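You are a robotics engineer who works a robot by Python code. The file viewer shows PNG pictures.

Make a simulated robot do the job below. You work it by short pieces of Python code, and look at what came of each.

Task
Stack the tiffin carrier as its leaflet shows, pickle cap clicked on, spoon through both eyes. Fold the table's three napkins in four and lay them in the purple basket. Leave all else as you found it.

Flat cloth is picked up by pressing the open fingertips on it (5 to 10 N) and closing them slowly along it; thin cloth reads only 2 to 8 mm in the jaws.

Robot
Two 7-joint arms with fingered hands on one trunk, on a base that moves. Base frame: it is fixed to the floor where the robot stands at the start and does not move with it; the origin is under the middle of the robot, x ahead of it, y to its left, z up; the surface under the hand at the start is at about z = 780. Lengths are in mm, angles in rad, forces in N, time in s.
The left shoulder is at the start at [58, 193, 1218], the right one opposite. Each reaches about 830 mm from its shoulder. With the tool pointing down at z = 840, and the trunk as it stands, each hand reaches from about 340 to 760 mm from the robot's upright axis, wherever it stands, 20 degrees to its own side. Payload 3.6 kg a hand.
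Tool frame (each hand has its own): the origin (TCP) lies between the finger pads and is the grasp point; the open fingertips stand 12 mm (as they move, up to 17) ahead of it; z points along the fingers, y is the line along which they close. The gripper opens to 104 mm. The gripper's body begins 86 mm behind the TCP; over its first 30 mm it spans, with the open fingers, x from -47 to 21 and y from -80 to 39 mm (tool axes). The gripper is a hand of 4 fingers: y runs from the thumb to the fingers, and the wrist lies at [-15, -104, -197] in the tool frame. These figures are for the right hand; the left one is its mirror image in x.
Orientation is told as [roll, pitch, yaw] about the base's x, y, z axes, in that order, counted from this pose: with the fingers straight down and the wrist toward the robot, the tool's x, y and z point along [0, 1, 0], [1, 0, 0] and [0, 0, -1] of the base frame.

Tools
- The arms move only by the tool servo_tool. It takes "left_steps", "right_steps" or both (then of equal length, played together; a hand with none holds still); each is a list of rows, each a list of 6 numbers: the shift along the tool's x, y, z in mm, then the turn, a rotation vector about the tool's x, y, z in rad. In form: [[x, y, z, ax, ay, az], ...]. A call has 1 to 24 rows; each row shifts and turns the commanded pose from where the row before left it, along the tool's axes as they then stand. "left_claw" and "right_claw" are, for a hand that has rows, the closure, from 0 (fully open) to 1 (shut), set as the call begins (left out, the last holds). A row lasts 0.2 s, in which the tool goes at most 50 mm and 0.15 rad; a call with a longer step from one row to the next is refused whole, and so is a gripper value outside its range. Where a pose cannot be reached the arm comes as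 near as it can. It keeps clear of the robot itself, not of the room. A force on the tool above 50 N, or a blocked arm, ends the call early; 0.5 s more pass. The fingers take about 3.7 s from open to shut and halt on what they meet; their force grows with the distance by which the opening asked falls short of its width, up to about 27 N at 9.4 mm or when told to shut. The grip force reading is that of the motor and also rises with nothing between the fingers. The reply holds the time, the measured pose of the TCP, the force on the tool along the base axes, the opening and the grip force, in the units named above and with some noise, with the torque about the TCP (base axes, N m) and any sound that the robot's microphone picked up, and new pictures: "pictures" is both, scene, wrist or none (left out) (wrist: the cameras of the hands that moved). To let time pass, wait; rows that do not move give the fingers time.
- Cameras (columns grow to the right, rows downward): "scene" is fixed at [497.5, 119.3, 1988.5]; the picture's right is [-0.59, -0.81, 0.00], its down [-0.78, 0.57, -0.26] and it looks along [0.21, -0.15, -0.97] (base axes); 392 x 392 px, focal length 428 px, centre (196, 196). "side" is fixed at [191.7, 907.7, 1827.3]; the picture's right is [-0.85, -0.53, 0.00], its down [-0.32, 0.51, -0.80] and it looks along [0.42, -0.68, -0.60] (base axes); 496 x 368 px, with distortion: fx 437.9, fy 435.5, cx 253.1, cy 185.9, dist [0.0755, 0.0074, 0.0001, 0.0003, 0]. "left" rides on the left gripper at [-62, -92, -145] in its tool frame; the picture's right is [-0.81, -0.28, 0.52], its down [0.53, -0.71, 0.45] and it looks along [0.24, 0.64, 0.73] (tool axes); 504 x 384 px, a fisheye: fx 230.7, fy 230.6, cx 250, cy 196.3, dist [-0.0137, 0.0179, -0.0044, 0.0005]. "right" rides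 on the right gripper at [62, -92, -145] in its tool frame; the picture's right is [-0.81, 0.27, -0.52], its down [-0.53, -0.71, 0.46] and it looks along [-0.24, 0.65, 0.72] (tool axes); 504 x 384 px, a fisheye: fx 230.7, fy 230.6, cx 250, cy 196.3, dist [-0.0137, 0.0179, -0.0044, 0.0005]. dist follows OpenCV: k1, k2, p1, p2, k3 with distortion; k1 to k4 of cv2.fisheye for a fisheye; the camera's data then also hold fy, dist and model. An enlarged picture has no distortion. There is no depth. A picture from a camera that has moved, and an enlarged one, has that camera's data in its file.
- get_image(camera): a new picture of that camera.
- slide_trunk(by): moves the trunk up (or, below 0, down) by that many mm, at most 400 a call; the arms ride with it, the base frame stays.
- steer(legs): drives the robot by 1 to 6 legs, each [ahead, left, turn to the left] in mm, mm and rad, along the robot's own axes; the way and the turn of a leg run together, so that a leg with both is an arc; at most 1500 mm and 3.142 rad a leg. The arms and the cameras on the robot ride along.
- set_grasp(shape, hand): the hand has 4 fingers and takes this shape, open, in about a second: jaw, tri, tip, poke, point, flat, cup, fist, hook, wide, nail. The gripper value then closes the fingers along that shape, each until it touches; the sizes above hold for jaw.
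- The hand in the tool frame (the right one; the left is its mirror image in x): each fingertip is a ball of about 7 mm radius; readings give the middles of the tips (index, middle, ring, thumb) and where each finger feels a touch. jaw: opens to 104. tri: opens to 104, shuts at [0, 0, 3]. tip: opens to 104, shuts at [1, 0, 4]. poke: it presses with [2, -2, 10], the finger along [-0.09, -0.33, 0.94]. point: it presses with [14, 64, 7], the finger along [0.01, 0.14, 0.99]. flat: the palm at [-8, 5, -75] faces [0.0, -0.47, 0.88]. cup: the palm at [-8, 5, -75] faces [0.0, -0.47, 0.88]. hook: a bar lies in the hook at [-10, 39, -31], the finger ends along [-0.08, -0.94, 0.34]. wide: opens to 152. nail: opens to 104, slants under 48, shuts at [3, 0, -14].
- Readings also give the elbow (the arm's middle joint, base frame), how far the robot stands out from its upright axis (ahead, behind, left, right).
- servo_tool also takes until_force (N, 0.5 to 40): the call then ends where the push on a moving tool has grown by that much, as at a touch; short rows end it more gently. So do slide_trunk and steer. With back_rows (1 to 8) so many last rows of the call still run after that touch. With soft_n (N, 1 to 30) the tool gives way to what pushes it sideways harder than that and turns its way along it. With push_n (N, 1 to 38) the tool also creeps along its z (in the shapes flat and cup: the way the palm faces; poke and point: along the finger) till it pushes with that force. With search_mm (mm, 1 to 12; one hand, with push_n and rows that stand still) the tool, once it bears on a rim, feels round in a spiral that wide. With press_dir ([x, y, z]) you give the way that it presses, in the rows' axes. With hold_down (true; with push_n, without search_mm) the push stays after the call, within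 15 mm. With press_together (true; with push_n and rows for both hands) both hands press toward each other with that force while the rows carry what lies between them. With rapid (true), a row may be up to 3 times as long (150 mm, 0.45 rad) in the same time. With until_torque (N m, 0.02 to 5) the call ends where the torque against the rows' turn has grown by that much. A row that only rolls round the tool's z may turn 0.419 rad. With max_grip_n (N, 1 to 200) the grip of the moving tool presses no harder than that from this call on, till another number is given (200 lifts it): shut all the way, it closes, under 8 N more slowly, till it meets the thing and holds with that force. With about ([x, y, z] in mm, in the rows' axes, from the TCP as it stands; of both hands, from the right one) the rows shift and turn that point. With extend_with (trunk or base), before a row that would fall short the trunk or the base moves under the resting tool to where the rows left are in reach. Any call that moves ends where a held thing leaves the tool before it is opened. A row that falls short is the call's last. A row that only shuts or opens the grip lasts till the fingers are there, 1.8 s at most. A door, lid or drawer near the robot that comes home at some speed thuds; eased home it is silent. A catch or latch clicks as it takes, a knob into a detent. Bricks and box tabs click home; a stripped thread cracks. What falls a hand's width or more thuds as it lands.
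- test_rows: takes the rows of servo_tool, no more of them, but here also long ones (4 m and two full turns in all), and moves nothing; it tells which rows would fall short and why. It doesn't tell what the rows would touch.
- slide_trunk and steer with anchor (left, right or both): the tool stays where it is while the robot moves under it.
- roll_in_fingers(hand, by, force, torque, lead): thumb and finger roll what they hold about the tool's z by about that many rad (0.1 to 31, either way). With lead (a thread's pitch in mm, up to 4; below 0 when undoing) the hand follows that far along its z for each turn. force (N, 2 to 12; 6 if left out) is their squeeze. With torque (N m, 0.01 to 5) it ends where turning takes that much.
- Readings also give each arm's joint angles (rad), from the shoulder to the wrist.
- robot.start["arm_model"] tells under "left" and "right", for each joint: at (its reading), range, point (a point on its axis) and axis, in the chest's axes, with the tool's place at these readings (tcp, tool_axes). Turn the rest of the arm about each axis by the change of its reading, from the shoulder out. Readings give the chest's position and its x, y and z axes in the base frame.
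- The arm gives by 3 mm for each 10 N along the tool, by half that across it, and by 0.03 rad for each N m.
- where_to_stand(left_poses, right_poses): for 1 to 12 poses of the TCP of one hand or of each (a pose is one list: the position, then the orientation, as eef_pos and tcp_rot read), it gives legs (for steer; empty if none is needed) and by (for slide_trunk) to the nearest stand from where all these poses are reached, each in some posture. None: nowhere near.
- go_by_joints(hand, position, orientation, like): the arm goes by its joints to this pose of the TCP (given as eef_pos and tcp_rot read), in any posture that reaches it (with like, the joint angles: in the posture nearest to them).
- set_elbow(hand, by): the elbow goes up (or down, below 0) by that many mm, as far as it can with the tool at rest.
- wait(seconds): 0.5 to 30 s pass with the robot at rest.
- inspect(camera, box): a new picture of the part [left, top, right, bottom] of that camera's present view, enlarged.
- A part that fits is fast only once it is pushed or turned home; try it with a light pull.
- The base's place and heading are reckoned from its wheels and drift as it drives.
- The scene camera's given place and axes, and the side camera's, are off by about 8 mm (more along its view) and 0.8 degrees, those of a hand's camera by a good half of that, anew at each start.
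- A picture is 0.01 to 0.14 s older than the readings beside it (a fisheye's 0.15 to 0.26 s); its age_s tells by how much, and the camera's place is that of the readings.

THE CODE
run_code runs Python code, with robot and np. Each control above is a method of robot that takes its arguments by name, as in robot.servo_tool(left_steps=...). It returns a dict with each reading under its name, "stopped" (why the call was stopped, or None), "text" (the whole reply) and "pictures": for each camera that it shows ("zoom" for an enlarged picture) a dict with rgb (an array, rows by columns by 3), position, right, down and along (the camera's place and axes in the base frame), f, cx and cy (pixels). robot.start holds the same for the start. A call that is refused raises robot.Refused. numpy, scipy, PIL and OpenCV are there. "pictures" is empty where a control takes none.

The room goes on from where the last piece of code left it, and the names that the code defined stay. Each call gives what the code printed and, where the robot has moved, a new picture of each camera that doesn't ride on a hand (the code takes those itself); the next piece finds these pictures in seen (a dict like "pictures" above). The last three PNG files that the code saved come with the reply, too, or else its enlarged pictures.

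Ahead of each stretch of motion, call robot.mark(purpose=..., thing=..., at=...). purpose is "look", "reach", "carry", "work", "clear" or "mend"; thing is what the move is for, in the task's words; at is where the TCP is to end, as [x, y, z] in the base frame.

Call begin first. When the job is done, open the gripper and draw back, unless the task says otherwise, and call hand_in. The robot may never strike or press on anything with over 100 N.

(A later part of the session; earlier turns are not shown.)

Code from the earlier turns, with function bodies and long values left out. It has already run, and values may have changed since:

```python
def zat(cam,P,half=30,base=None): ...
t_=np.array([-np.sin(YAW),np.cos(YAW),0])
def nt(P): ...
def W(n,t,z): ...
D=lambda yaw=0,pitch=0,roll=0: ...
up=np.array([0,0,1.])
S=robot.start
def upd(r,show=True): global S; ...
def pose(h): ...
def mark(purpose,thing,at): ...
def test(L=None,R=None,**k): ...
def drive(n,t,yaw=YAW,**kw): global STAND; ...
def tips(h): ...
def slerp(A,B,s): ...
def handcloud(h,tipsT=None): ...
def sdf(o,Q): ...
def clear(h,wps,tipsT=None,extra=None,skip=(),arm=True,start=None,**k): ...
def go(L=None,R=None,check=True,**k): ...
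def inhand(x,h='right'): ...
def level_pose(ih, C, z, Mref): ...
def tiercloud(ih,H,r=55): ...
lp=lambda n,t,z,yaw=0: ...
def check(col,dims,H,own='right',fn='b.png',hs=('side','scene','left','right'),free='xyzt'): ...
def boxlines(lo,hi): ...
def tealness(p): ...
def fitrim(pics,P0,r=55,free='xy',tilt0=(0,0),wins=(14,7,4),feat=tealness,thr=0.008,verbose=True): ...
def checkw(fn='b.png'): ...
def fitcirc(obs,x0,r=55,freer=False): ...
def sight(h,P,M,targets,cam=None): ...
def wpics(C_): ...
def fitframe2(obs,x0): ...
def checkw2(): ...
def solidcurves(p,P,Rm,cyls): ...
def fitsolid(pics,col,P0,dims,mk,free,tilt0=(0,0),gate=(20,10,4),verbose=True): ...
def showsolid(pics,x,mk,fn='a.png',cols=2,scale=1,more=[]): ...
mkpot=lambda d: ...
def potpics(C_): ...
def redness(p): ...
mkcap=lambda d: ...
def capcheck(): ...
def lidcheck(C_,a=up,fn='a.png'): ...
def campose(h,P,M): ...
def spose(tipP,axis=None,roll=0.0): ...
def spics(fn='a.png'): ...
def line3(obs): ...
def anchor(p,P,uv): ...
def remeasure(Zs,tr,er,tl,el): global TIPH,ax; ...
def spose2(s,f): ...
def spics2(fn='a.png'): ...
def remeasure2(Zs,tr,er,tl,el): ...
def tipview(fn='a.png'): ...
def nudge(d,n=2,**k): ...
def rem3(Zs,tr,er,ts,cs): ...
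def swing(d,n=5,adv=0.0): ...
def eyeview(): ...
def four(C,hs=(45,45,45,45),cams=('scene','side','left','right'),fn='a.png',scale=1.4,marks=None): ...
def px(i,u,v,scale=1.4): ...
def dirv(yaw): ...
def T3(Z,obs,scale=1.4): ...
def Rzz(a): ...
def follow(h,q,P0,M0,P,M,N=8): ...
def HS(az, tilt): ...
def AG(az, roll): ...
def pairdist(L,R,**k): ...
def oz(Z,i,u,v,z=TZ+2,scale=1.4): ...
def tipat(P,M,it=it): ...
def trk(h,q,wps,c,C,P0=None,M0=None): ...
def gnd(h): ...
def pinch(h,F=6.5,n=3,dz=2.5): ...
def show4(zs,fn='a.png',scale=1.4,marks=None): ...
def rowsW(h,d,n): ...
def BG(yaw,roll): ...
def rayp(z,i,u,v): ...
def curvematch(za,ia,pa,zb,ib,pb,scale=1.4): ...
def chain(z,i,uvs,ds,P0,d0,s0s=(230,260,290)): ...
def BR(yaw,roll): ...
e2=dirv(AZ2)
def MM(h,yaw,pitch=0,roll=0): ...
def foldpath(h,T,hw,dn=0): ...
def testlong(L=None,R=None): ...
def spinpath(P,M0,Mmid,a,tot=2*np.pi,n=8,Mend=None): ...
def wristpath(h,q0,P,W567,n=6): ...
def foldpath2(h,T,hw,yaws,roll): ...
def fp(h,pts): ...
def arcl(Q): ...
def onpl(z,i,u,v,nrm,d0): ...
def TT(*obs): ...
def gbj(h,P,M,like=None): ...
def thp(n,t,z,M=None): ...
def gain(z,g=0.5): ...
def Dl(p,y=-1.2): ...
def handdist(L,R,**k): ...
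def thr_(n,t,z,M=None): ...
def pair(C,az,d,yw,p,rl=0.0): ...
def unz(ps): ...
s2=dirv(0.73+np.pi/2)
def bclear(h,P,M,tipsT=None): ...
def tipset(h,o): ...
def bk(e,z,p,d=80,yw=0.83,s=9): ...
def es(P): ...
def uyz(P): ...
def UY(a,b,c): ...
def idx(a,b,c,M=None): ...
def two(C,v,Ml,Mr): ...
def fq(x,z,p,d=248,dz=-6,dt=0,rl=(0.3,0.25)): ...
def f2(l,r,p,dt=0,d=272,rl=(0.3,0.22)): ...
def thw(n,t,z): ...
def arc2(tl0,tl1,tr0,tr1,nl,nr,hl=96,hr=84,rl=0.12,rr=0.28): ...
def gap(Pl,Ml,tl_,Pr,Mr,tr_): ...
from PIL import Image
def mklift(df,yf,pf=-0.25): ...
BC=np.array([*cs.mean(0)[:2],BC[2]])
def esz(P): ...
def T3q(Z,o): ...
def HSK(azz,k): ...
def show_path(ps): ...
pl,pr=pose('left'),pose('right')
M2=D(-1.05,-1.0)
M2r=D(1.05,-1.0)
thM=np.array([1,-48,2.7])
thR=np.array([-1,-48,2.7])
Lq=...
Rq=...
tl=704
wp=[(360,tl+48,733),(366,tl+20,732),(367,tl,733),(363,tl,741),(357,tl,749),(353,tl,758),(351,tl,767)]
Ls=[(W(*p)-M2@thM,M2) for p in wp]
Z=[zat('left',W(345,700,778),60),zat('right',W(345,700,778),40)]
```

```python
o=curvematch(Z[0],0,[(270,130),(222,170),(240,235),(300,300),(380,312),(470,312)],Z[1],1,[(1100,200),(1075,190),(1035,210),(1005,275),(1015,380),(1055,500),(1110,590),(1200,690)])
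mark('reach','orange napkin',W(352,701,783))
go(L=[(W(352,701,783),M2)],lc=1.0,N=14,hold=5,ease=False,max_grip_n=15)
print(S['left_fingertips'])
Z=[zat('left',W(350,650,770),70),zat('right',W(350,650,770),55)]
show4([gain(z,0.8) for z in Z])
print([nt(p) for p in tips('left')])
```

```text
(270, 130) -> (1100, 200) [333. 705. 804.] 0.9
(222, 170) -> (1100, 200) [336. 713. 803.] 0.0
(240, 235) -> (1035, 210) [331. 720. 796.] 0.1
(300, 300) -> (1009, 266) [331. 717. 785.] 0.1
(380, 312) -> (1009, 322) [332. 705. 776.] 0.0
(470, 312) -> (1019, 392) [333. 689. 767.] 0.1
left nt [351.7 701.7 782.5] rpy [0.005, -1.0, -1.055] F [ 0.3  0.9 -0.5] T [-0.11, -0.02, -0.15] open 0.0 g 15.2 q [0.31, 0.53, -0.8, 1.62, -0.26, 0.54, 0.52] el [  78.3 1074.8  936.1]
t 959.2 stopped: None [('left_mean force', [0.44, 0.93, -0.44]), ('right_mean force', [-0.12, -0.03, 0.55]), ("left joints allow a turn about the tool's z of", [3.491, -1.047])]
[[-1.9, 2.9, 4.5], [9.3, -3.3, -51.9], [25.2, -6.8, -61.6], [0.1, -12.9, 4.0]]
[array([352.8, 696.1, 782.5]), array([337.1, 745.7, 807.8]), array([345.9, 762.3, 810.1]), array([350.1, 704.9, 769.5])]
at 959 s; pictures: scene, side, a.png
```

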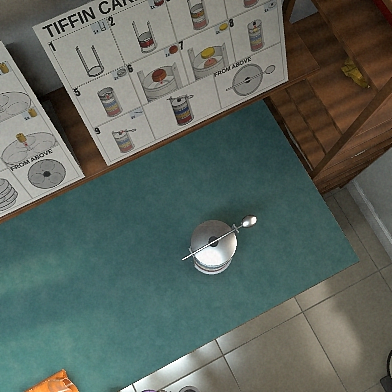

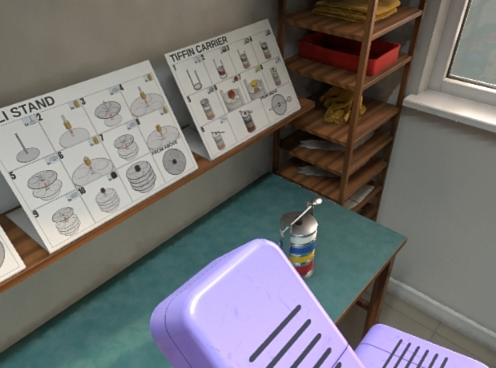

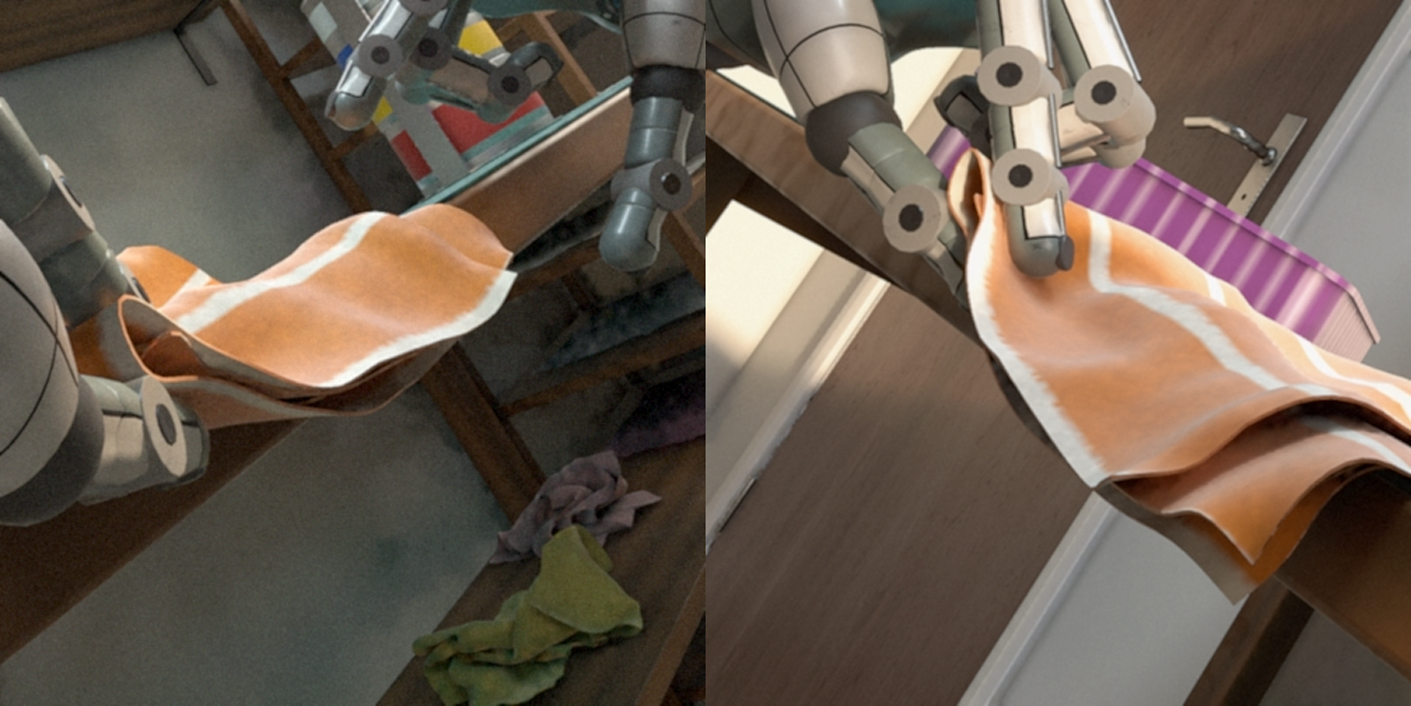

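```python
T3(Z,{0:(516,272),1:(1095,488)})
T3(Z,{0:(513,254),1:(1253,563)})
for t0 in (575,582,590): print(nt(onpl(Z[1],1,1235,604,t_,float(W(0,t0,0)@t_))))
o=curvematch(Z[0],0,[(375,412),(410,383),(445,350)],Z[1],1,[(990,350),(1040,440),(1095,490),(1160,525),(1235,604)])
tr=616
thR=np.array([-1,-48,2.7])
wp=[(350,555,730),(360,588,728),(368,tr-4,729),(368,tr,735),(363,tr,742),(357,tr,750),(353,tr,759),(352,tr,767)]
Rs=[(W(*p)-M2r@thR,M2r) for p in wp]
for r_0 in Rs: print(nt(r_0[0]),nt(r_0[0]+M2r@np.array([0,48,4])))
test(R=Rs); clear('right',Rs,tipsT=tipset('right',82)); handdist([pose('left')]*len(Rs),Rs)
```

```text
[332.3 595.2 752.9] [2.1, 2.1]
[346.1 566.6 755.4] [0.7, 0.7]
[354.7 575.  746. ]
[361.  582.  744.7]
[368.1 590.  743.1]
(375, 412) -> (1035, 431) [349. 651. 748.] 0.0
(410, 383) -> (1037, 434) [344. 641. 749.] 0.0
(445, 350) -> (1124, 506) [351. 612. 748.] 0.0
[360.9 576.  771.8] [375.5 601.4 810.1]
[370.9 609.  769.8] [385.5 634.4 808.1]
[378.9 633.  770.8] [393.5 658.4 809.1]
[378.9 637.  776.8] [393.5 662.4 815.1]
[373.9 637.  783.8] [388.5 662.4 822.1]
[367.9 637.  791.8] [382.5 662.4 830.1]
[363.9 637.  800.8] [378.5 662.4 839.1]
[362.9 637.  808.8] [377.5 662.4 847.1]
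6 rows every row is in reach
right fingertips at the last pose, as now bent (base frame): [[479.0, 593.0, 848.0], [440.0, 534.0, 831.0], [447.0, 516.0, 834.0], [445.0, 553.0, 767.0]]
right 6 rows; clearances {'table': (8, 4, 24)} max q4 1.66 ikerr 0.0
hand gap [120, 89, 62, 46, 41, 43]
at 959 s; pictures: scene, side
```

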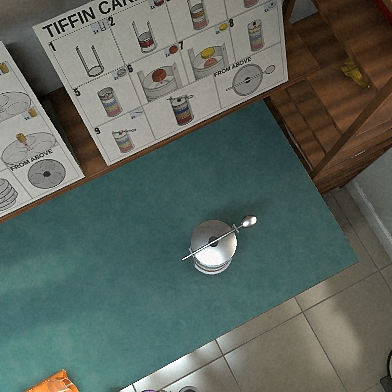

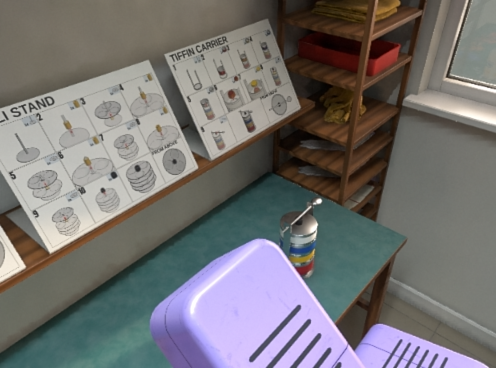

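```python
tr=615
thW_=np.array([-1,-56,2.5])
wp=[(350,555,727),(360,588,724),(368,tr,724),(368,tr,735),(363,tr,742),(357,tr,750),(353,tr,759),(352,tr,767)]
Rs=[(W(*p)-M2r@thW_,M2r) for p in wp]
clear('right',Rs,tipsT=tipset('right',98)); handdist([pose('left')]*len(Rs),Rs)
mark('reach','orange napkin',Rs[-1][0])
go(R=Rs,v=10,rc=1-98/104)
Z=[zat('left',W(350,610,778),55),zat('right',W(348,612,778),60)]
show4([gain(z,0.8) for z in Z])
print([nt(p) for p in tips('right')],S['right_fingertips'])
```

```text
right 6 rows; clearances {'table': (7, 4, 24)} max q4 1.68 ikerr 0.0
hand gap [119, 87, 59, 45, 41, 44]
right nt [364.6 639.2 816.2] rpy [-0.01, -1.005, 1.059] F [ 0.1 -0.1  0.3] T [-0.04, 0.03, -0.01] open 93.8 g 0.2 q [0.06, 0.51, -0.15, 1.68, 2.37, -0.94, -2.05] el [  7.9 402.7 951. ]
t 963.1 stopped: None [("right joints allow a turn about the tool's z of", [1.92, -4.887])]
[array([380.2, 668.3, 861.6]), array([351. , 598.1, 837.9]), array([361.2, 582.5, 839.8]), array([350.7, 614. , 767.6])] [[0.7, 56.0, 3.5], [-8.7, -4.5, -47.5], [-25.3, -7.5, -55.6], [-0.2, -56.5, 1.8]]
at 963 s; pictures: scene, side, a.png
```

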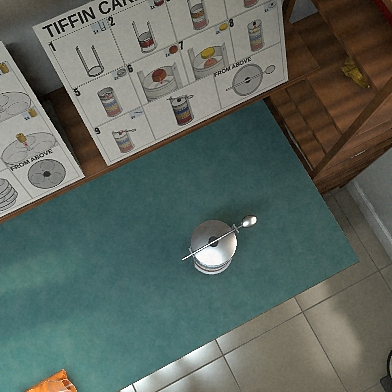

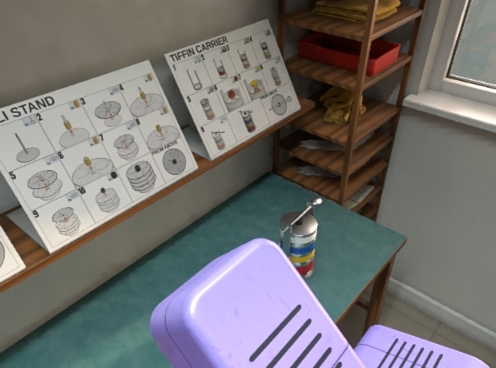

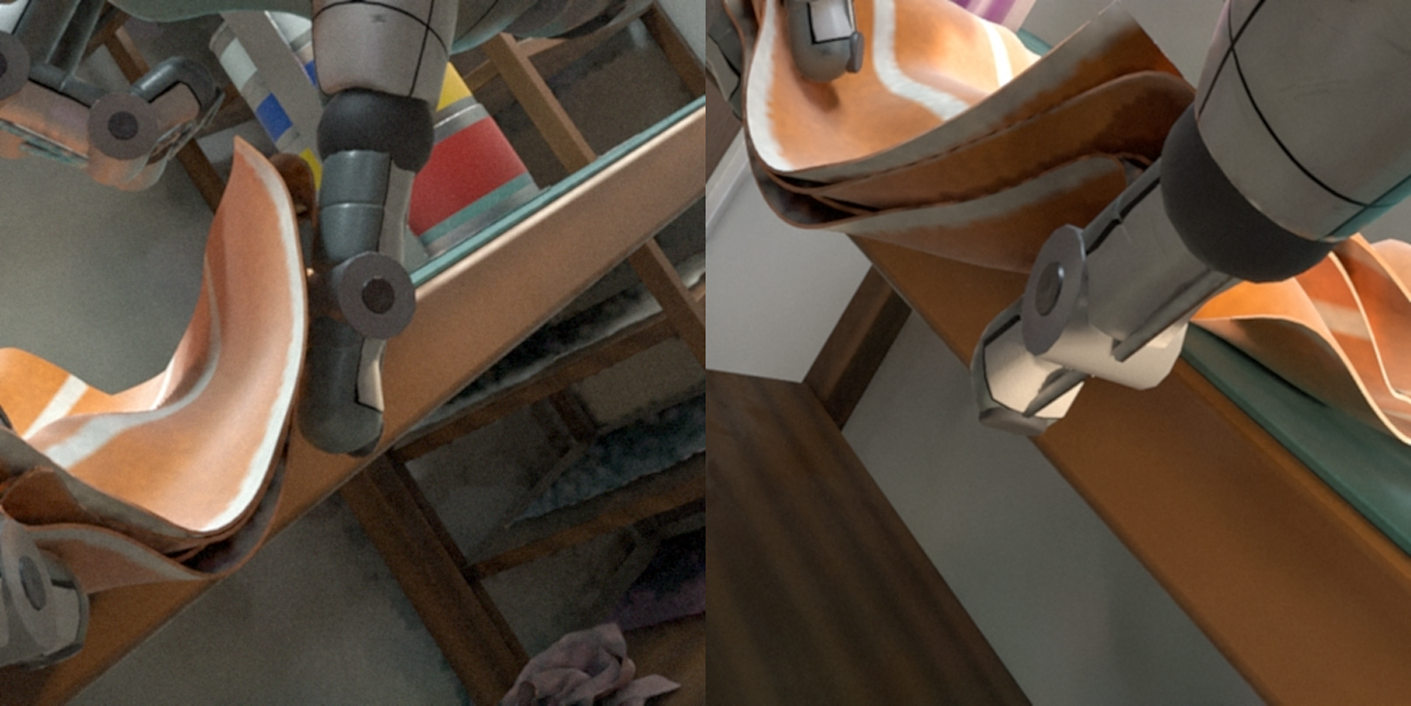

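```python
T3(Z,{0:(237,138),1:(1120,0)})
print('top');o=curvematch(Z[1],1,[(1040,58),(960,115),(880,160),(810,180)],Z[0],0,[(237,138),(280,185),(302,260),(303,350),(283,440),(250,505),(210,533),(150,520),(70,475)])
print('low');o=curvematch(Z[1],1,[(1100,157),(1020,180),(930,207),(850,222),(790,222)],Z[0],0,[(310,270),(305,350),(292,440),(275,520),(240,568),(205,580),(150,560),(80,530)])
```

```text
[333.9 619.8 818.9] [0.0, 0.0]
top
(1040, 58) -> (282, 190) [330. 624. 806.] 0.1
(960, 115) -> (302, 266) [329. 632. 792.] 0.0
(880, 160) -> (300, 362) [332. 644. 779.] 0.0
(810, 180) -> (265, 476) [337. 662. 767.] 0.0
low
(1100, 157) -> (310, 270) [340. 614. 795.] 3.2
(1020, 180) -> (309, 287) [337. 622. 789.] 0.0
(930, 207) -> (119, 547) [370. 665. 767.] 0.0
(850, 222) -> (287, 465) [340. 651. 765.] 0.0
(790, 222) -> (246, 560) [344. 668. 757.] 0.3
at 963 s; pictures: none, as the robot has not moved
```

```python
mark('reach','orange napkin',W(357,620,784))
go(R=[(W(357,620,784),M2r)],rc=1.0,N=16,hold=7,ease=False,max_grip_n=15)
print(S['right_fingertips'],S['left_fingertips'])
Z=[zat('left',W(350,620,780),55),zat('right',W(348,620,780),60)]
show4([gain(z,0.8) for z in Z])
print([nt(p) for p in tips('right')])
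```

```text
right nt [357.1 620.1 783.6] rpy [0.005, -0.998, 1.047] F [-0.3  0.7  0.9] T [-0.06, 0.03, -0.03] open 0.0 g 15.0 q [0.08, 0.5, -0.14, 1.53, 2.4, -1.04, -2.13] el [ 12.4 406.4 947. ]
t 968.4 stopped: None [('left_mean force', [0.34, 0.89, -0.3]), ('right_mean force', [-0.17, 0.57, 0.83]), ("right joints allow a turn about the tool's z of", [2.094, -1.92])]
[[2.3, 3.2, 3.9], [-8.0, -2.8, -58.2], [-25.1, -5.2, -64.8], [-0.3, -10.6, 3.8]] [[-1.9, 2.9, 4.5], [9.1, -1.8, -57.9], [25.3, -3.8, -66.3], [1.4, -12.1, 3.5]]
[array([357.6, 625.6, 784.2]), array([339.1, 572.3, 812.8]), array([350.5, 557.9, 814.3]), array([356.1, 617.8, 772.7])]
at 969 s; pictures: scene, side, a.png
```

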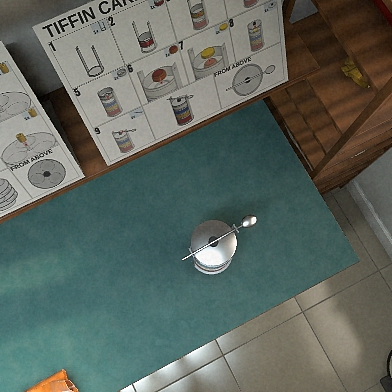

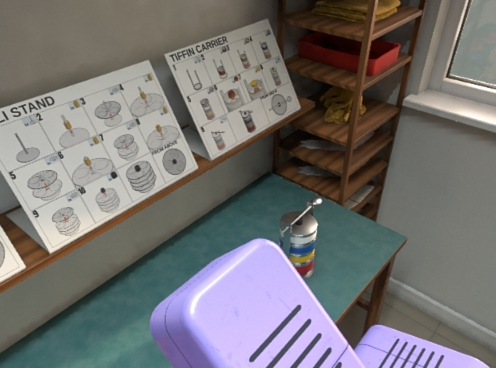

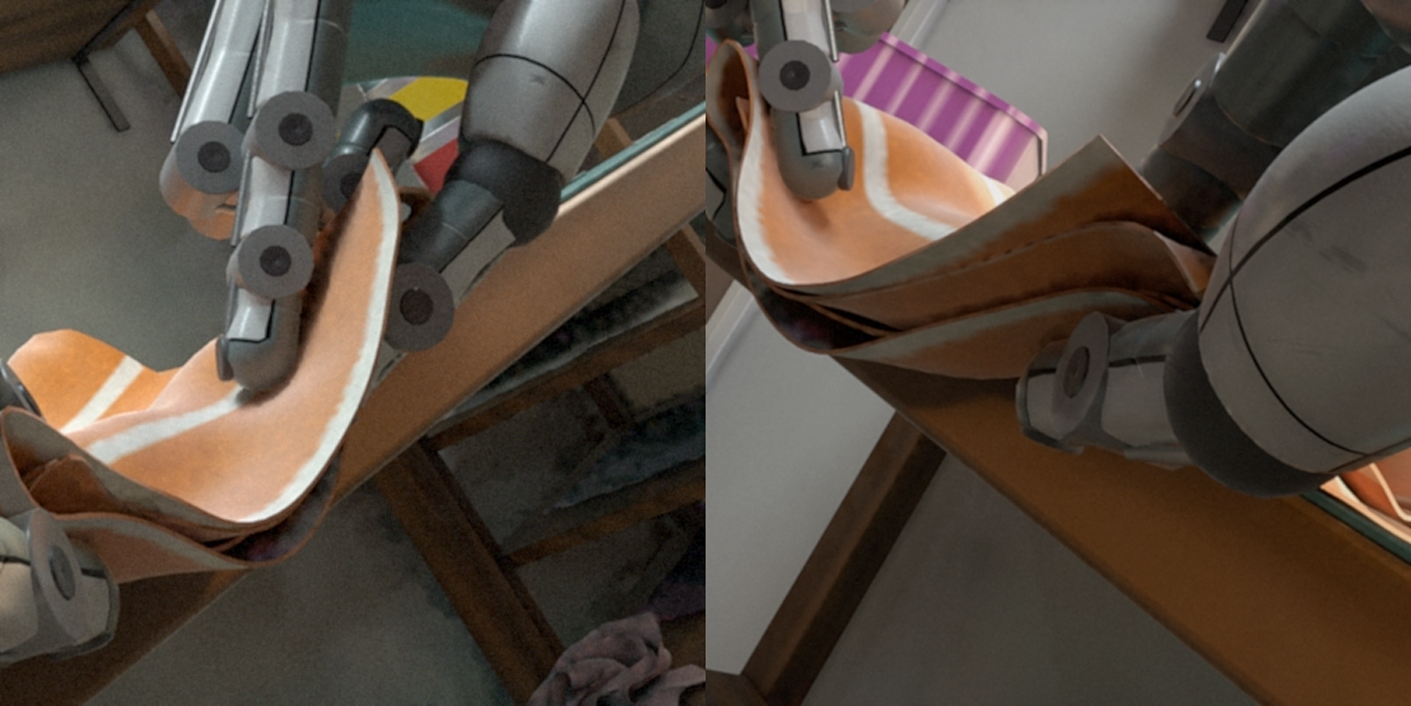

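```python
tc=661
rb=nt(np.array([*S['robot x, y, heading'][:2],0])); print(rb)
sh=W(152,880,0)-W(16,745,0)
pb=bk(35,1010,-0.25,76,.83,-4)
tgt=[(pb[0][0]-sh,pb[0][1]),(pb[1][0]-sh,pb[1][1])]
lf=[pair(W(360,tc,812),0.06,81,1.04,-0.95),pair(W(392,tc,865),0.05,80,0.98,-0.72),pair(W(430,tc+10,925),0.03,78,0.9,-0.48),pair(W(452,tc+45,990),0.06,77,0.83,-0.3),pair(W(467,815,1008),0.36,76,0.83,-0.27),tgt]
Lq,Rq=unz(lf)
print(nt(Lq[-1][0]),nt(Rq[-1][0]))
handdist(Lq,Rq); test(L=Lq,R=Rq); clear('left',Lq); clear('right',Rq)
```

```text
[ 21.2 747.3   0. ]
[ 470.   969.3 1010. ] [ 520.7  912.6 1010. ]
hand gap [52, 51, 51, 50, 42, 33, 25, 17, 13, 13, 14, 15, 17, 19, 20]
15 rows every row is in reach
left fingertips at the last pose, as now bent (base frame): [[625.0, 878.0, 1007.0], [608.0, 894.0, 1066.0], [609.0, 911.0, 1073.0], [612.0, 885.0, 1003.0]]
right fingertips at the last pose, as now bent (base frame): [[663.0, 820.0, 1008.0], [669.0, 796.0, 1066.0], [685.0, 789.0, 1072.0], [662.0, 806.0, 1004.0]]
left 14 rows; clearances {'table': (10, 0, 24)} max q4 2.47 ikerr 0.0
right 15 rows; clearances {'table': (6, 0, 24)} max q4 2.29 ikerr 0.0
at 969 s; pictures: scene, side
```

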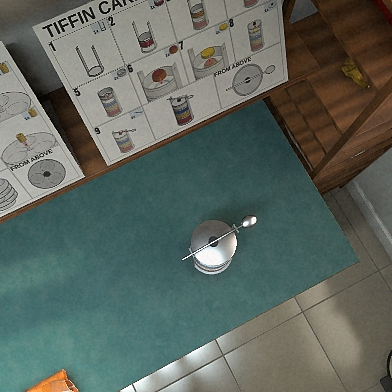

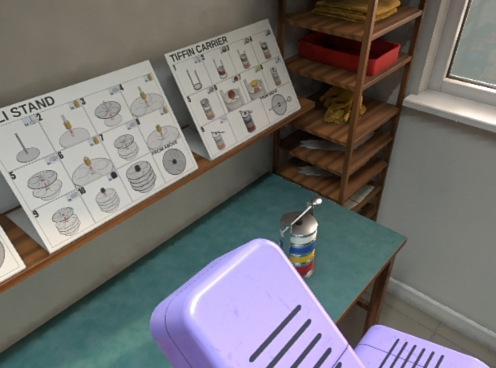

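```python
Lq,Rq=unz(lf[:4])
pairdist(Lq,Rq)
mark('carry','orange napkin',W(452,tc+45,990))
go(L=Lq,R=Rq,v=20)
print(S['left_fingertips'],S['right_fingertips'])
P=W(452,tc+45,935)
Z=[zat('right',P,95),zat('left',P,95)]
show4([gain(z,0.85) for z in Z])
```

```text
[81, 80, 80, 79, 78, 78, 77, 77, 77]
left nt [449.5 744.5 990.3] rpy [-0.0, -0.297, -0.77] F [-0.  -3.1  0.2] T [-0.08, -0.03, 0.01] open 0.0 g 14.6 q [1.32, 0.78, -1.12, 2.33, 0.65, -1.07, 0.68] el [ 284.8 1133.3 1081. ]
right nt [455.6 666.8 991.1] rpy [-0.0, -0.304, 0.879] F [-0.3  3.2  0.1] T [-0.01, 0.04, -0.01] open 0.0 g 15.1 q [1.01, 0.94, -0.7, 2.29, 1.0, -0.96, 0.19] el [ 206.2  308.3 1065. ]
t 971.9 stopped: None [("left joints allow a turn about the tool's z of", [3.84, -1.047]), ("right joints allow a turn about the tool's z of", [1.222, -3.665])]
[[-1.9, 2.9, 4.5], [9.1, -1.8, -57.9], [25.3, -3.8, -66.3], [0.3, -11.1, 4.1]] [[2.3, 3.2, 3.9], [-8.2, -1.3, -59.2], [-24.5, -3.2, -65.7], [-0.3, -10.6, 3.8]]
at 972 s; pictures: scene, side, a.png
```

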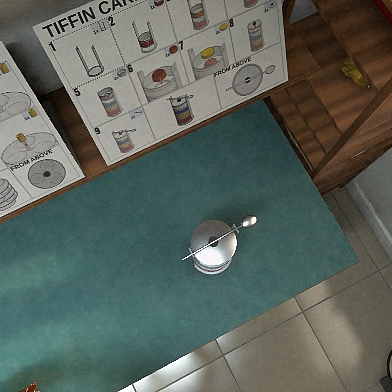

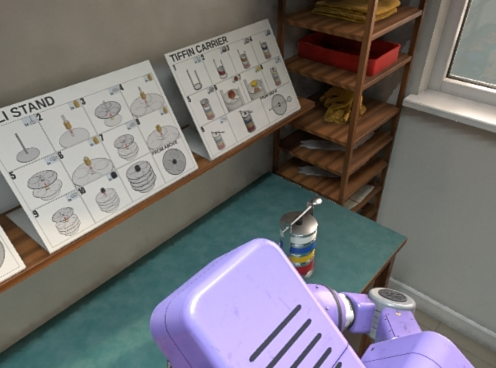

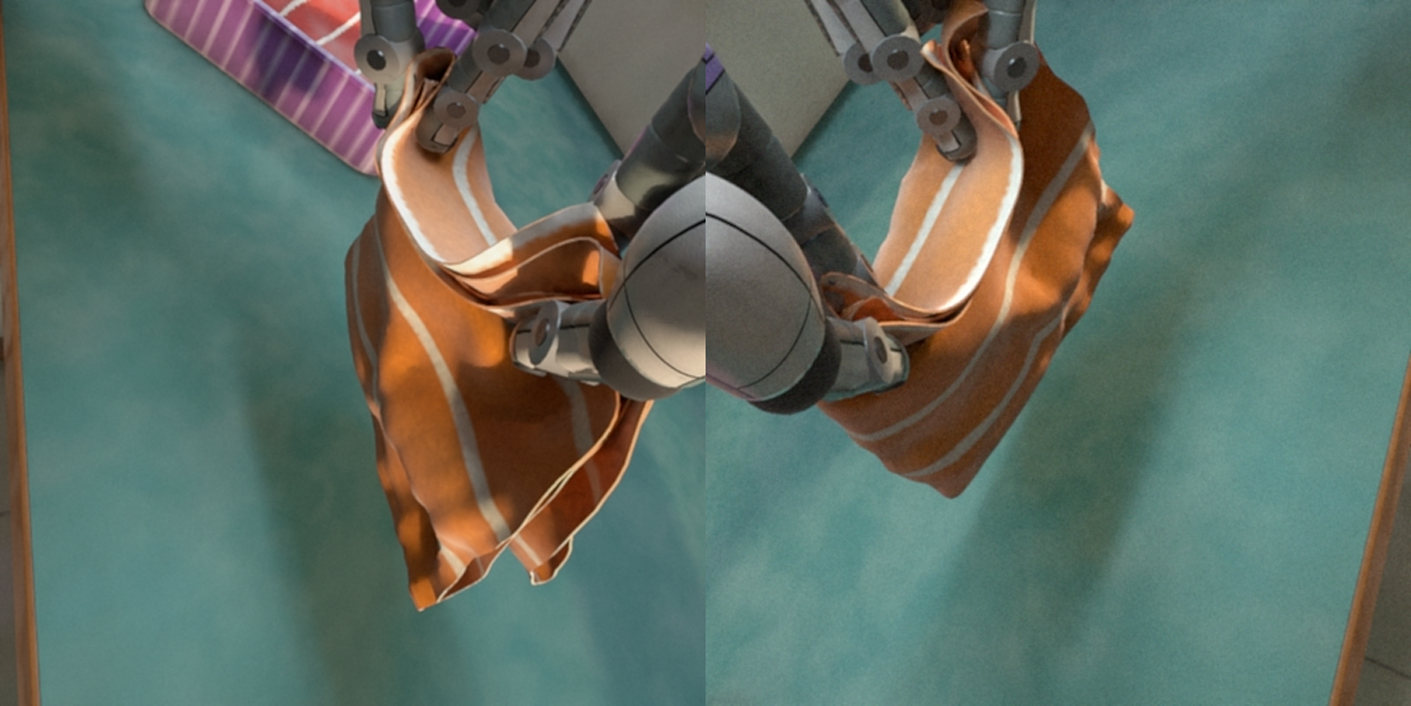

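```python
cb=T3(Z,{0:(420,608),1:(1133,217)})
T3(Z,{0:(346,262),1:(952,497)})
Lq,Rq=unz(lf[4:])
pairdist(Lq,Rq); handdist(Lq,Rq)
mark('carry','orange napkin',(pb[0][0]+pb[1][0])/2)
go(L=Lq,R=Rq,v=25)
drive(152,880)
P=(pose('left')[0]+pose('right')[0])/2
Z=[zat('right',P-up*130,150),zat('left',P-up*130,150)]
show4([gain(z,0.8) for z in Z])
```

```text
[454.3 621.1 882.1] [0.3, 0.3]
[477.9 762.9 878.7] [1.6, 1.6]
[77, 75, 74, 73, 73, 74, 75, 75]
hand gap [24, 21, 20, 19, 18, 18, 19, 20]
left nt [ 470.1  969.  1009.3] rpy [-0.005, -0.253, -0.1] F [ 0.3 -1.1  0.1] T [-0.03, -0.07, -0.01] open 0.0 g 14.5 q [1.17, 1.34, -0.88, 2.44, 0.61, -1.13, 1.09] el [ 166.7 1232.7 1161. ]
right nt [ 519.   913.  1008.6] rpy [0.004, -0.248, 1.568] F [-0.6  0.6  0.2] T [0.0, 0.03, 0.01] open 0.0 g 14.8 q [1.51, 0.08, -0.96, 1.32, 1.43, -1.18, -0.61] el [ 364.7  544.6 1090. ]
t 975.1 stopped: None [("left joints allow a turn about the tool's z of", [4.014, -0.873]), ("right joints allow a turn about the tool's z of", [2.793, -0.873])]
left nt [ 609.5 1104.6 1009. ] rpy [-0.005, -0.253, -0.103] F [ 0.3 -1.2  0.5] T [-0.01, -0.01, 0.0] open 0.0 g 14.6 q [1.17, 1.33, -0.88, 2.44, 0.61, -1.13, 1.09] el [ 309.3 1366.6 1161. ]
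right nt [ 658.3 1048.4 1008.1] rpy [0.004, -0.25, 1.563] F [-0.5  1.   0.3] T [-0.04, 0.06, 0.04] open 0.0 g 15.4 q [1.51, 0.08, -0.96, 1.32, 1.43, -1.17, -0.6] el [ 505.3  678.1 1090. ]
t 977.3 stopped: None []
base [154.3 879.1   0. ] [295.1, 844.8, -0.166] [570.0, 260.0, 560.0, 270.0]
at 978 s; pictures: scene, side, a.png
```

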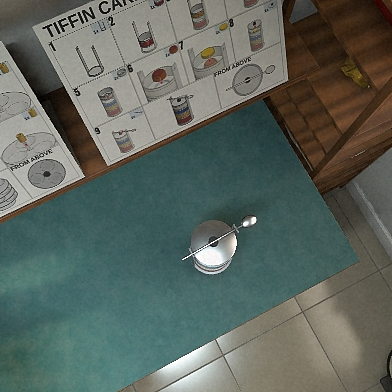

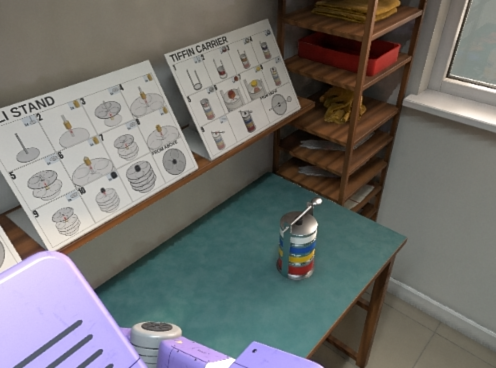

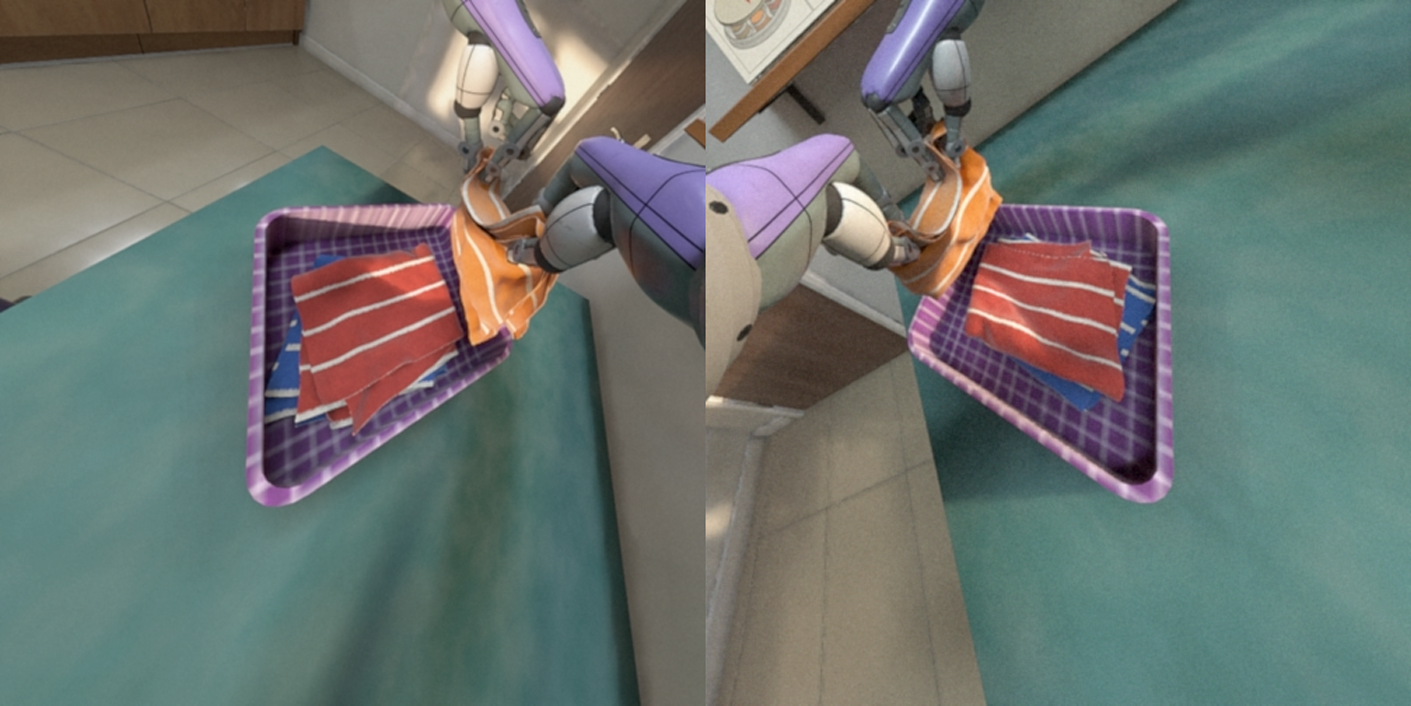

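```python
cs=np.array([oz(Z,0,264,216,848),oz(Z,0,265,497,848),oz(Z,0,507,349,848),oz(Z,1,1157,492,848),oz(Z,1,1155,216,848),oz(Z,1,915,349,848)])
print([esz(c) for c in cs])
T3q(Z,{0:(264,216),1:(1157,492)}); T3q(Z,{0:(265,497),1:(1155,216)})
print('red'); T3q(Z,{0:(291,277),1:(1121,402)}); T3q(Z,{0:(443,281),1:(972,286)}); T3q(Z,{0:(432,256),1:(968,311)})
print('orange'); T3q(Z,{0:(472,343),1:(1001,200)})
print(esz(pose('left')[0]),esz(pose('right')[0]))
```

```text
[array([-104.,  104.,  848.]), array([-103., -106.,  848.]), array([ 103., -111.,  848.]), array([-104.,  101.,  848.]), array([-104., -110.,  848.]), array([101., 107., 848.])]
[-104.  101.  852.] [ 457.9 1061.   852.4] [0.1, 0.1]
[-103. -106.  855.] [596.  907.9 854.8] [0.3, 0.3]
red
[-84.  57. 797.] [ 502.3 1042.3  797.2] [0.0, 0.0]
[ 74.   2. 814.] [ 656.  1106.1  813.9] [1.5, 1.5]
[ 63.  37. 825.] [ 624.3 1125.3  824.8] [0.6, 0.6]
orange
[ 29. -87. 902.] [ 682.3 1009.8  901.9] [1.0, 1.0]
[  38.   32. 1009.] [  37.  -42. 1008.]
at 978 s; pictures: none, as the robot has not moved
```

```python
lay=[bk(56,972,-.22,76,.83,6),bk(74,935,-.22,76,.83,7),bk(72,912,-.22,76,.83,7),bk(38,894,-.28,77,.83,7),bk(-4,870,-.36,78,.83,7),bk(-42,845,-.42,80,.83,6)]
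cl=[(int(bclear('left',*p[0])[0]),int(bclear('right',*p[1])[0])) for p in lay]; print(cl)
Lq,Rq=unz(lay)
handdist(Lq,Rq)
assert min(min(c) for c in cl)>12
mark('carry','orange napkin',(lay[-1][0][0]+lay[-1][1][0])/2)
go(L=Lq,R=Rq,v=13)
P=(pose('left')[0]+pose('right')[0])/2
Z=[zat('right',P-up*20+e2*35,110),zat('left',P-up*20+e2*35,110)]
show4([gain(z,0.75) for z in Z])
```

```text
[(120, 121), (79, 80), (60, 61), (58, 72), (44, 56), (25, 31)]
hand gap [18, 18, 18, 20, 24, 28, 33, 35]
left nt [ 540.7 1061.5  845.6] rpy [0.002, -0.421, -0.1] F [ 1.3 -2.2  0.5] T [-0.09, -0.07, -0.04] open 0.0 g 15.3 q [0.58, 1.14, -1.1, 2.36, -0.5, -1.05, 1.54] el [ 268.4 1342.2 1068. ]
right nt [ 593.8 1001.8  845.3] rpy [-0.003, -0.414, 1.558] F [-1.8  2.6  0.2] T [-0.04, 0.05, 0.01] open 0.0 g 15.4 q [1.12, 0.34, -1.08, 1.5, 1.55, -0.8, -0.94] el [424.9 601.3 996. ]
t 982.2 stopped: None [("left joints allow a turn about the tool's z of", [0.873, -2.094]), ("right joints allow a turn about the tool's z of", [2.269, -2.443])]
at 982 s; pictures: scene, side, a.png
```

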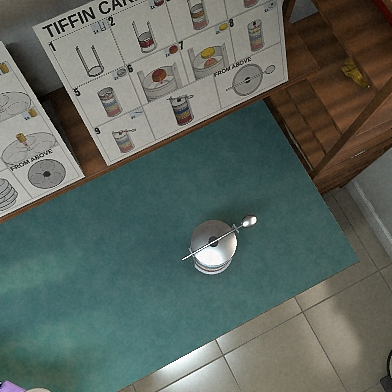

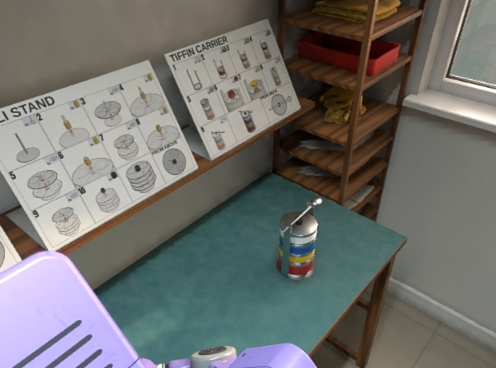

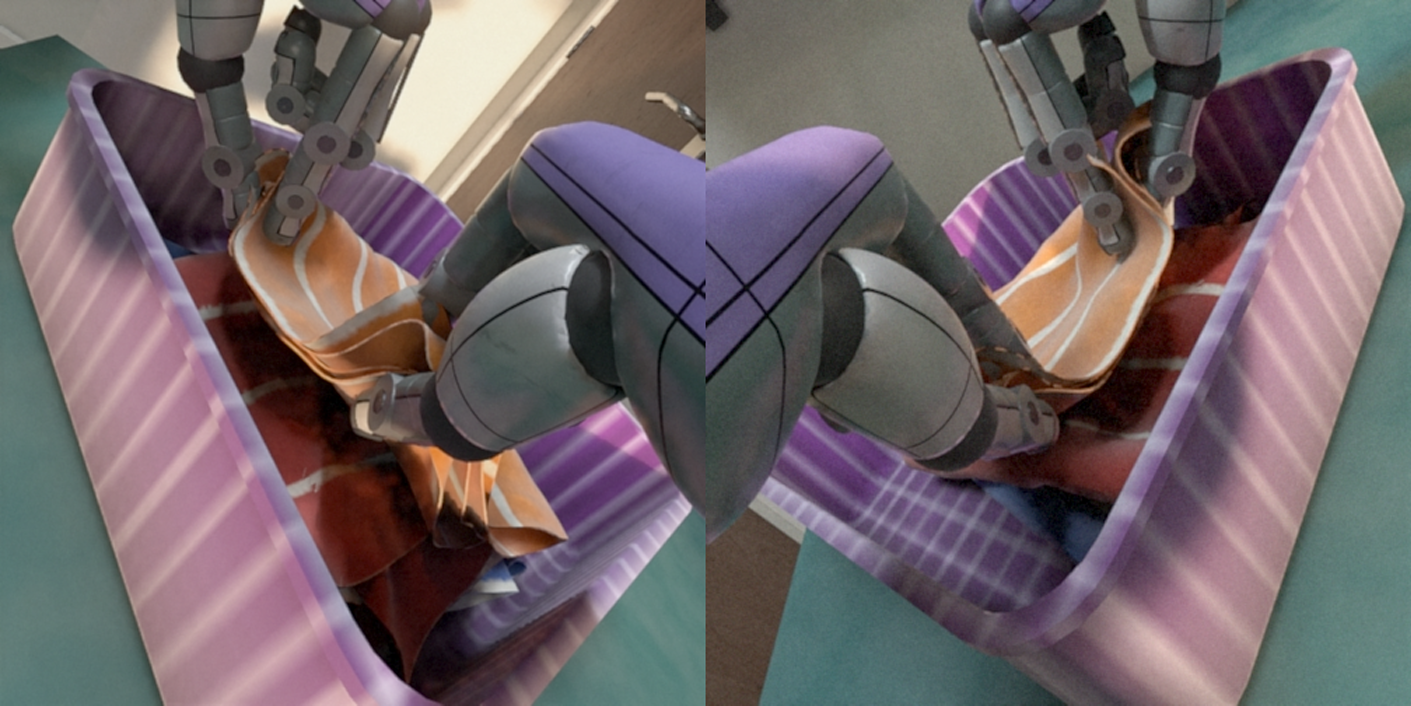

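```python
pl,pr=pose('left'),pose('right')
Lr=[(pl[0]-26*pl[1][:,2],D(-.14,-.42)),(W(546,1082,895),D(-.3,-.38)),(W(585,1090,935),D(-.4,-.25)),(W(605,1090,990),D(-.45,-.05))]
Rr=[(pr[0]-30*pr[1][:,2],pr[1]),(pr[0]-60*pr[1][:,2],pr[1]),(W(606,953,944),D(1.4,-.32)),(W(608,925,990),D(1.2,-.2))]
cl=[int(bclear('left',*p,tipsT=tipset('left',22))[0]) for p in Lr]+[int(bclear('right',*p,tipsT=tipset('right',22))[0]) for p in Rr]; print(cl)
assert min(cl)>12
mark('clear','orange napkin',Lr[-1][0])
r=robot.servo_tool(left_steps=[[0]*6]*5,right_steps=[[0]*6]*5,left_claw=1-22/104,right_claw=1-22/104); upd(r)
assert S['left_opening']>15 and S['right_opening']>15
go(L=Lr,R=Rr,v=16)
P=np.array([*BC[:2],820])
Z=[zat('right',P-s2*55-e2*10,60),zat('left',P-s2*50,70),zat('right',P,90),zat('left',P,90)]
show4([gain(z,0.8) for z in Z])
```

```text
[33, 44, 87, 144, 40, 49, 79, 124]
left nt [ 540.3 1062.   845.4] rpy [0.003, -0.419, -0.1] F [-0.7  0.2  0.2] T [-0.06, -0.03, -0.04] open 21.0 g 0.1 q [0.58, 1.14, -1.1, 2.37, -0.5, -1.05, 1.54] el [ 268.4 1342.2 1069. ]
right nt [ 593.8 1001.7  845.3] rpy [-0.003, -0.414, 1.558] F [0.2 0.  0.6] T [-0.08, 0.03, 0.02] open 22.5 g 0.2 q [1.12, 0.34, -1.08, 1.5, 1.55, -0.8, -0.94] el [425.9 601.4 996. ]
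t 983.9 stopped: None [('left_mean force', [-0.26, -0.28, 0.27]), ('right_mean force', [-0.16, 0.67, 0.47]), ("left joints allow a turn about the tool's z of", [0.873, -2.094]), ("right joints allow a turn about the tool's z of", [2.269, -2.443])]
left nt [ 604.8 1090.5  989.6] rpy [0.0, -0.056, -0.453] F [-0.7 -0.3  0.5] T [0.02, -0.05, 0.02] open 21.0 g 0.0 q [1.28, 1.28, -0.92, 2.26, 1.07, -1.04, 0.53] el [ 327.4 1360.2 1158. ]
right nt [608.7 924.1 989.4] rpy [0.007, -0.206, 1.204] F [0.2 0.  0.6] T [-0.04, 0.04, 0.01] open 22.5 g 0.0 q [1.37, 0.56, -1.01, 1.98, 1.17, -1.08, -0.01] el [ 451.9  536.6 1069. ]
t 987.0 stopped: None [("left joints allow a turn about the tool's z of", [3.491, -2.269]), ("right joints allow a turn about the tool's z of", [2.618, -3.142])]
at 987 s; pictures: scene, side, a.png
```

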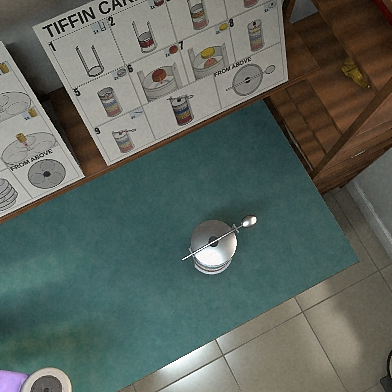

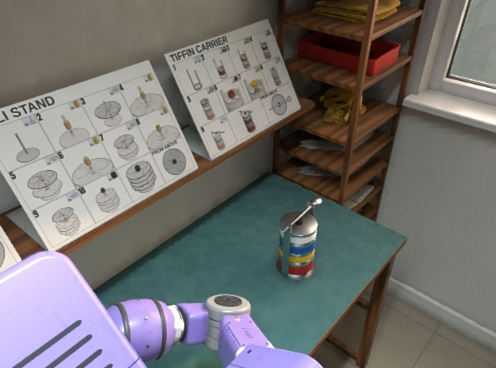

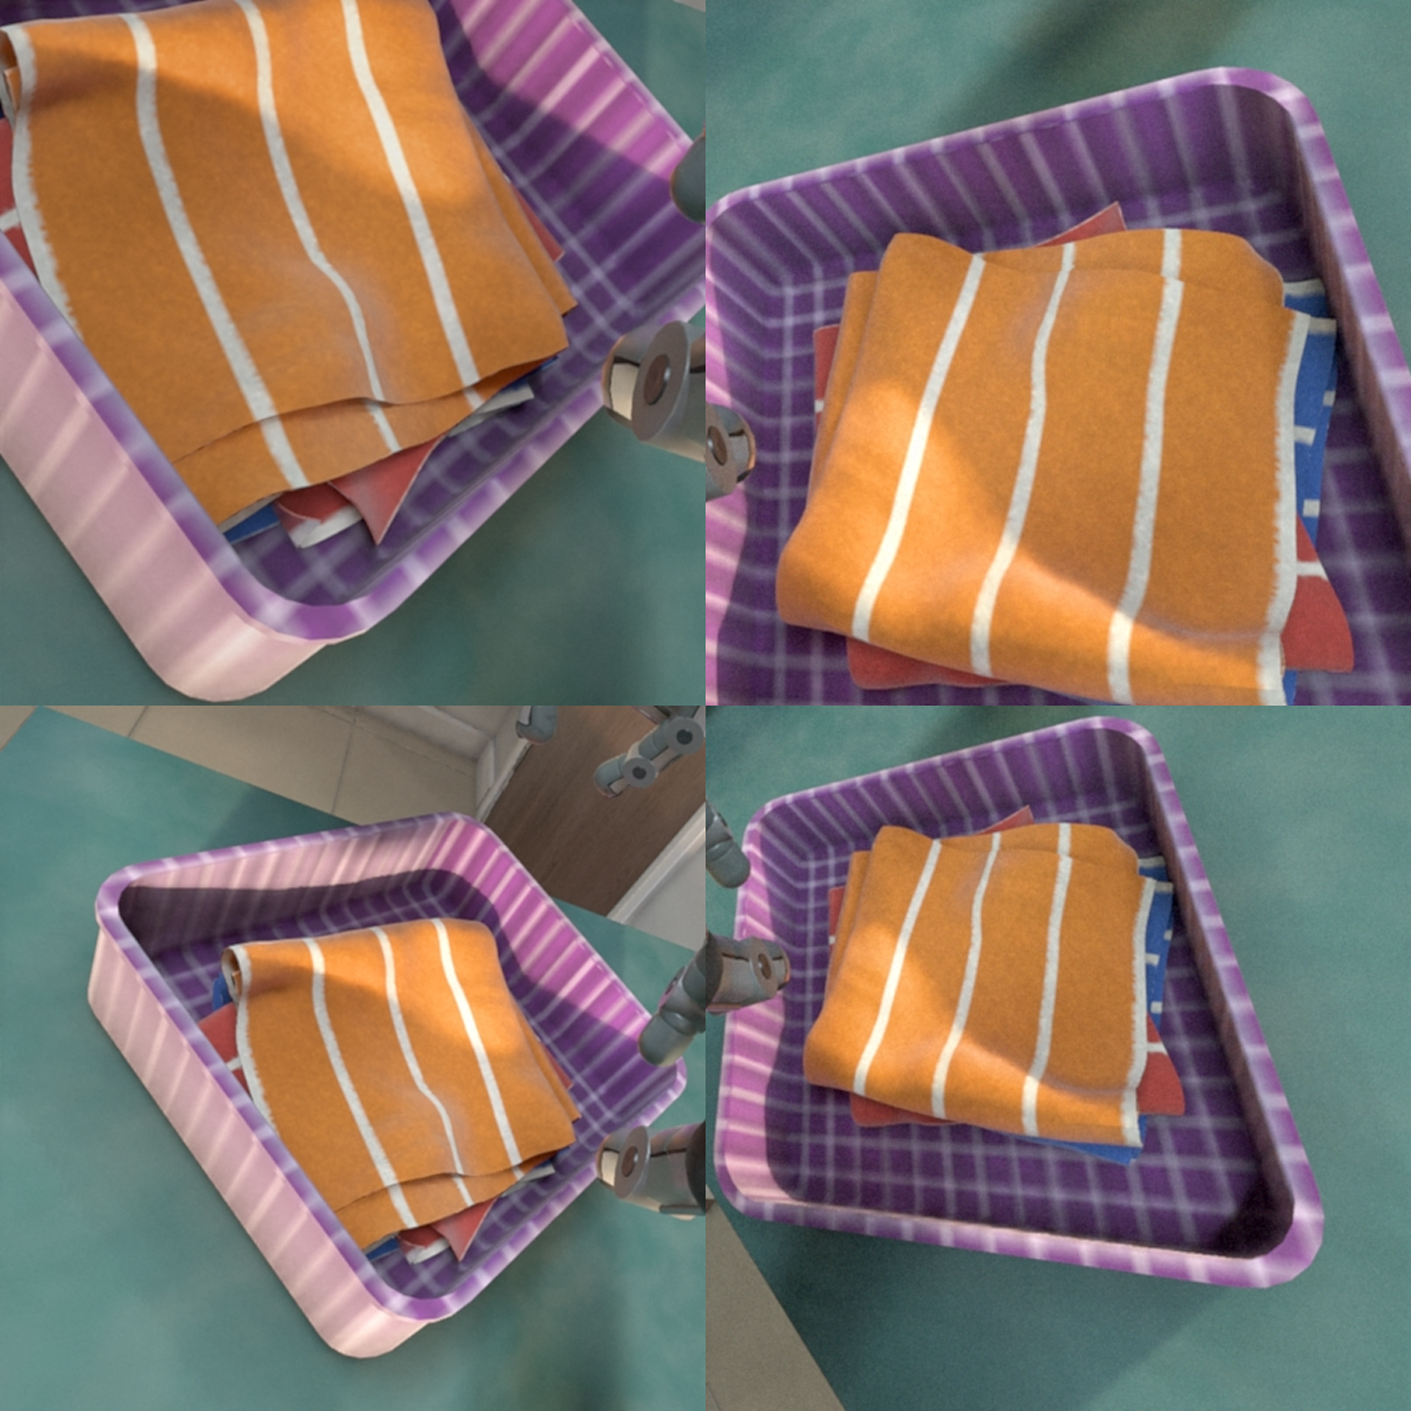

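```python
print(esz(T3(Z,{2:(228,950),3:(1140,1143)})), esz(T3(Z,{2:(440,921),3:(858,1090)})))
Z=[zat('side',W(586,96,900),55),zat('scene',W(586,96,980),55)]
a=robot.inspect(camera='scene',box=[45,0,295,170])['pictures']['zoom']['rgb']
b=robot.inspect(camera='side',box=[160,15,310,165])['pictures']['zoom']['rgb']
show4(Z)
Image.fromarray(np.asarray(a).astype('uint8')).resize((1250,850)).save('b.png')
```

```text
[ 506.2 1068.2  827.2] [0.6, 0.6]
[ 608.2 1133.5  822.4] [1.5, 1.5]
[-63.  74. 827.] [ 56.  54. 822.]
at 987 s; pictures: a.png, b.png
```

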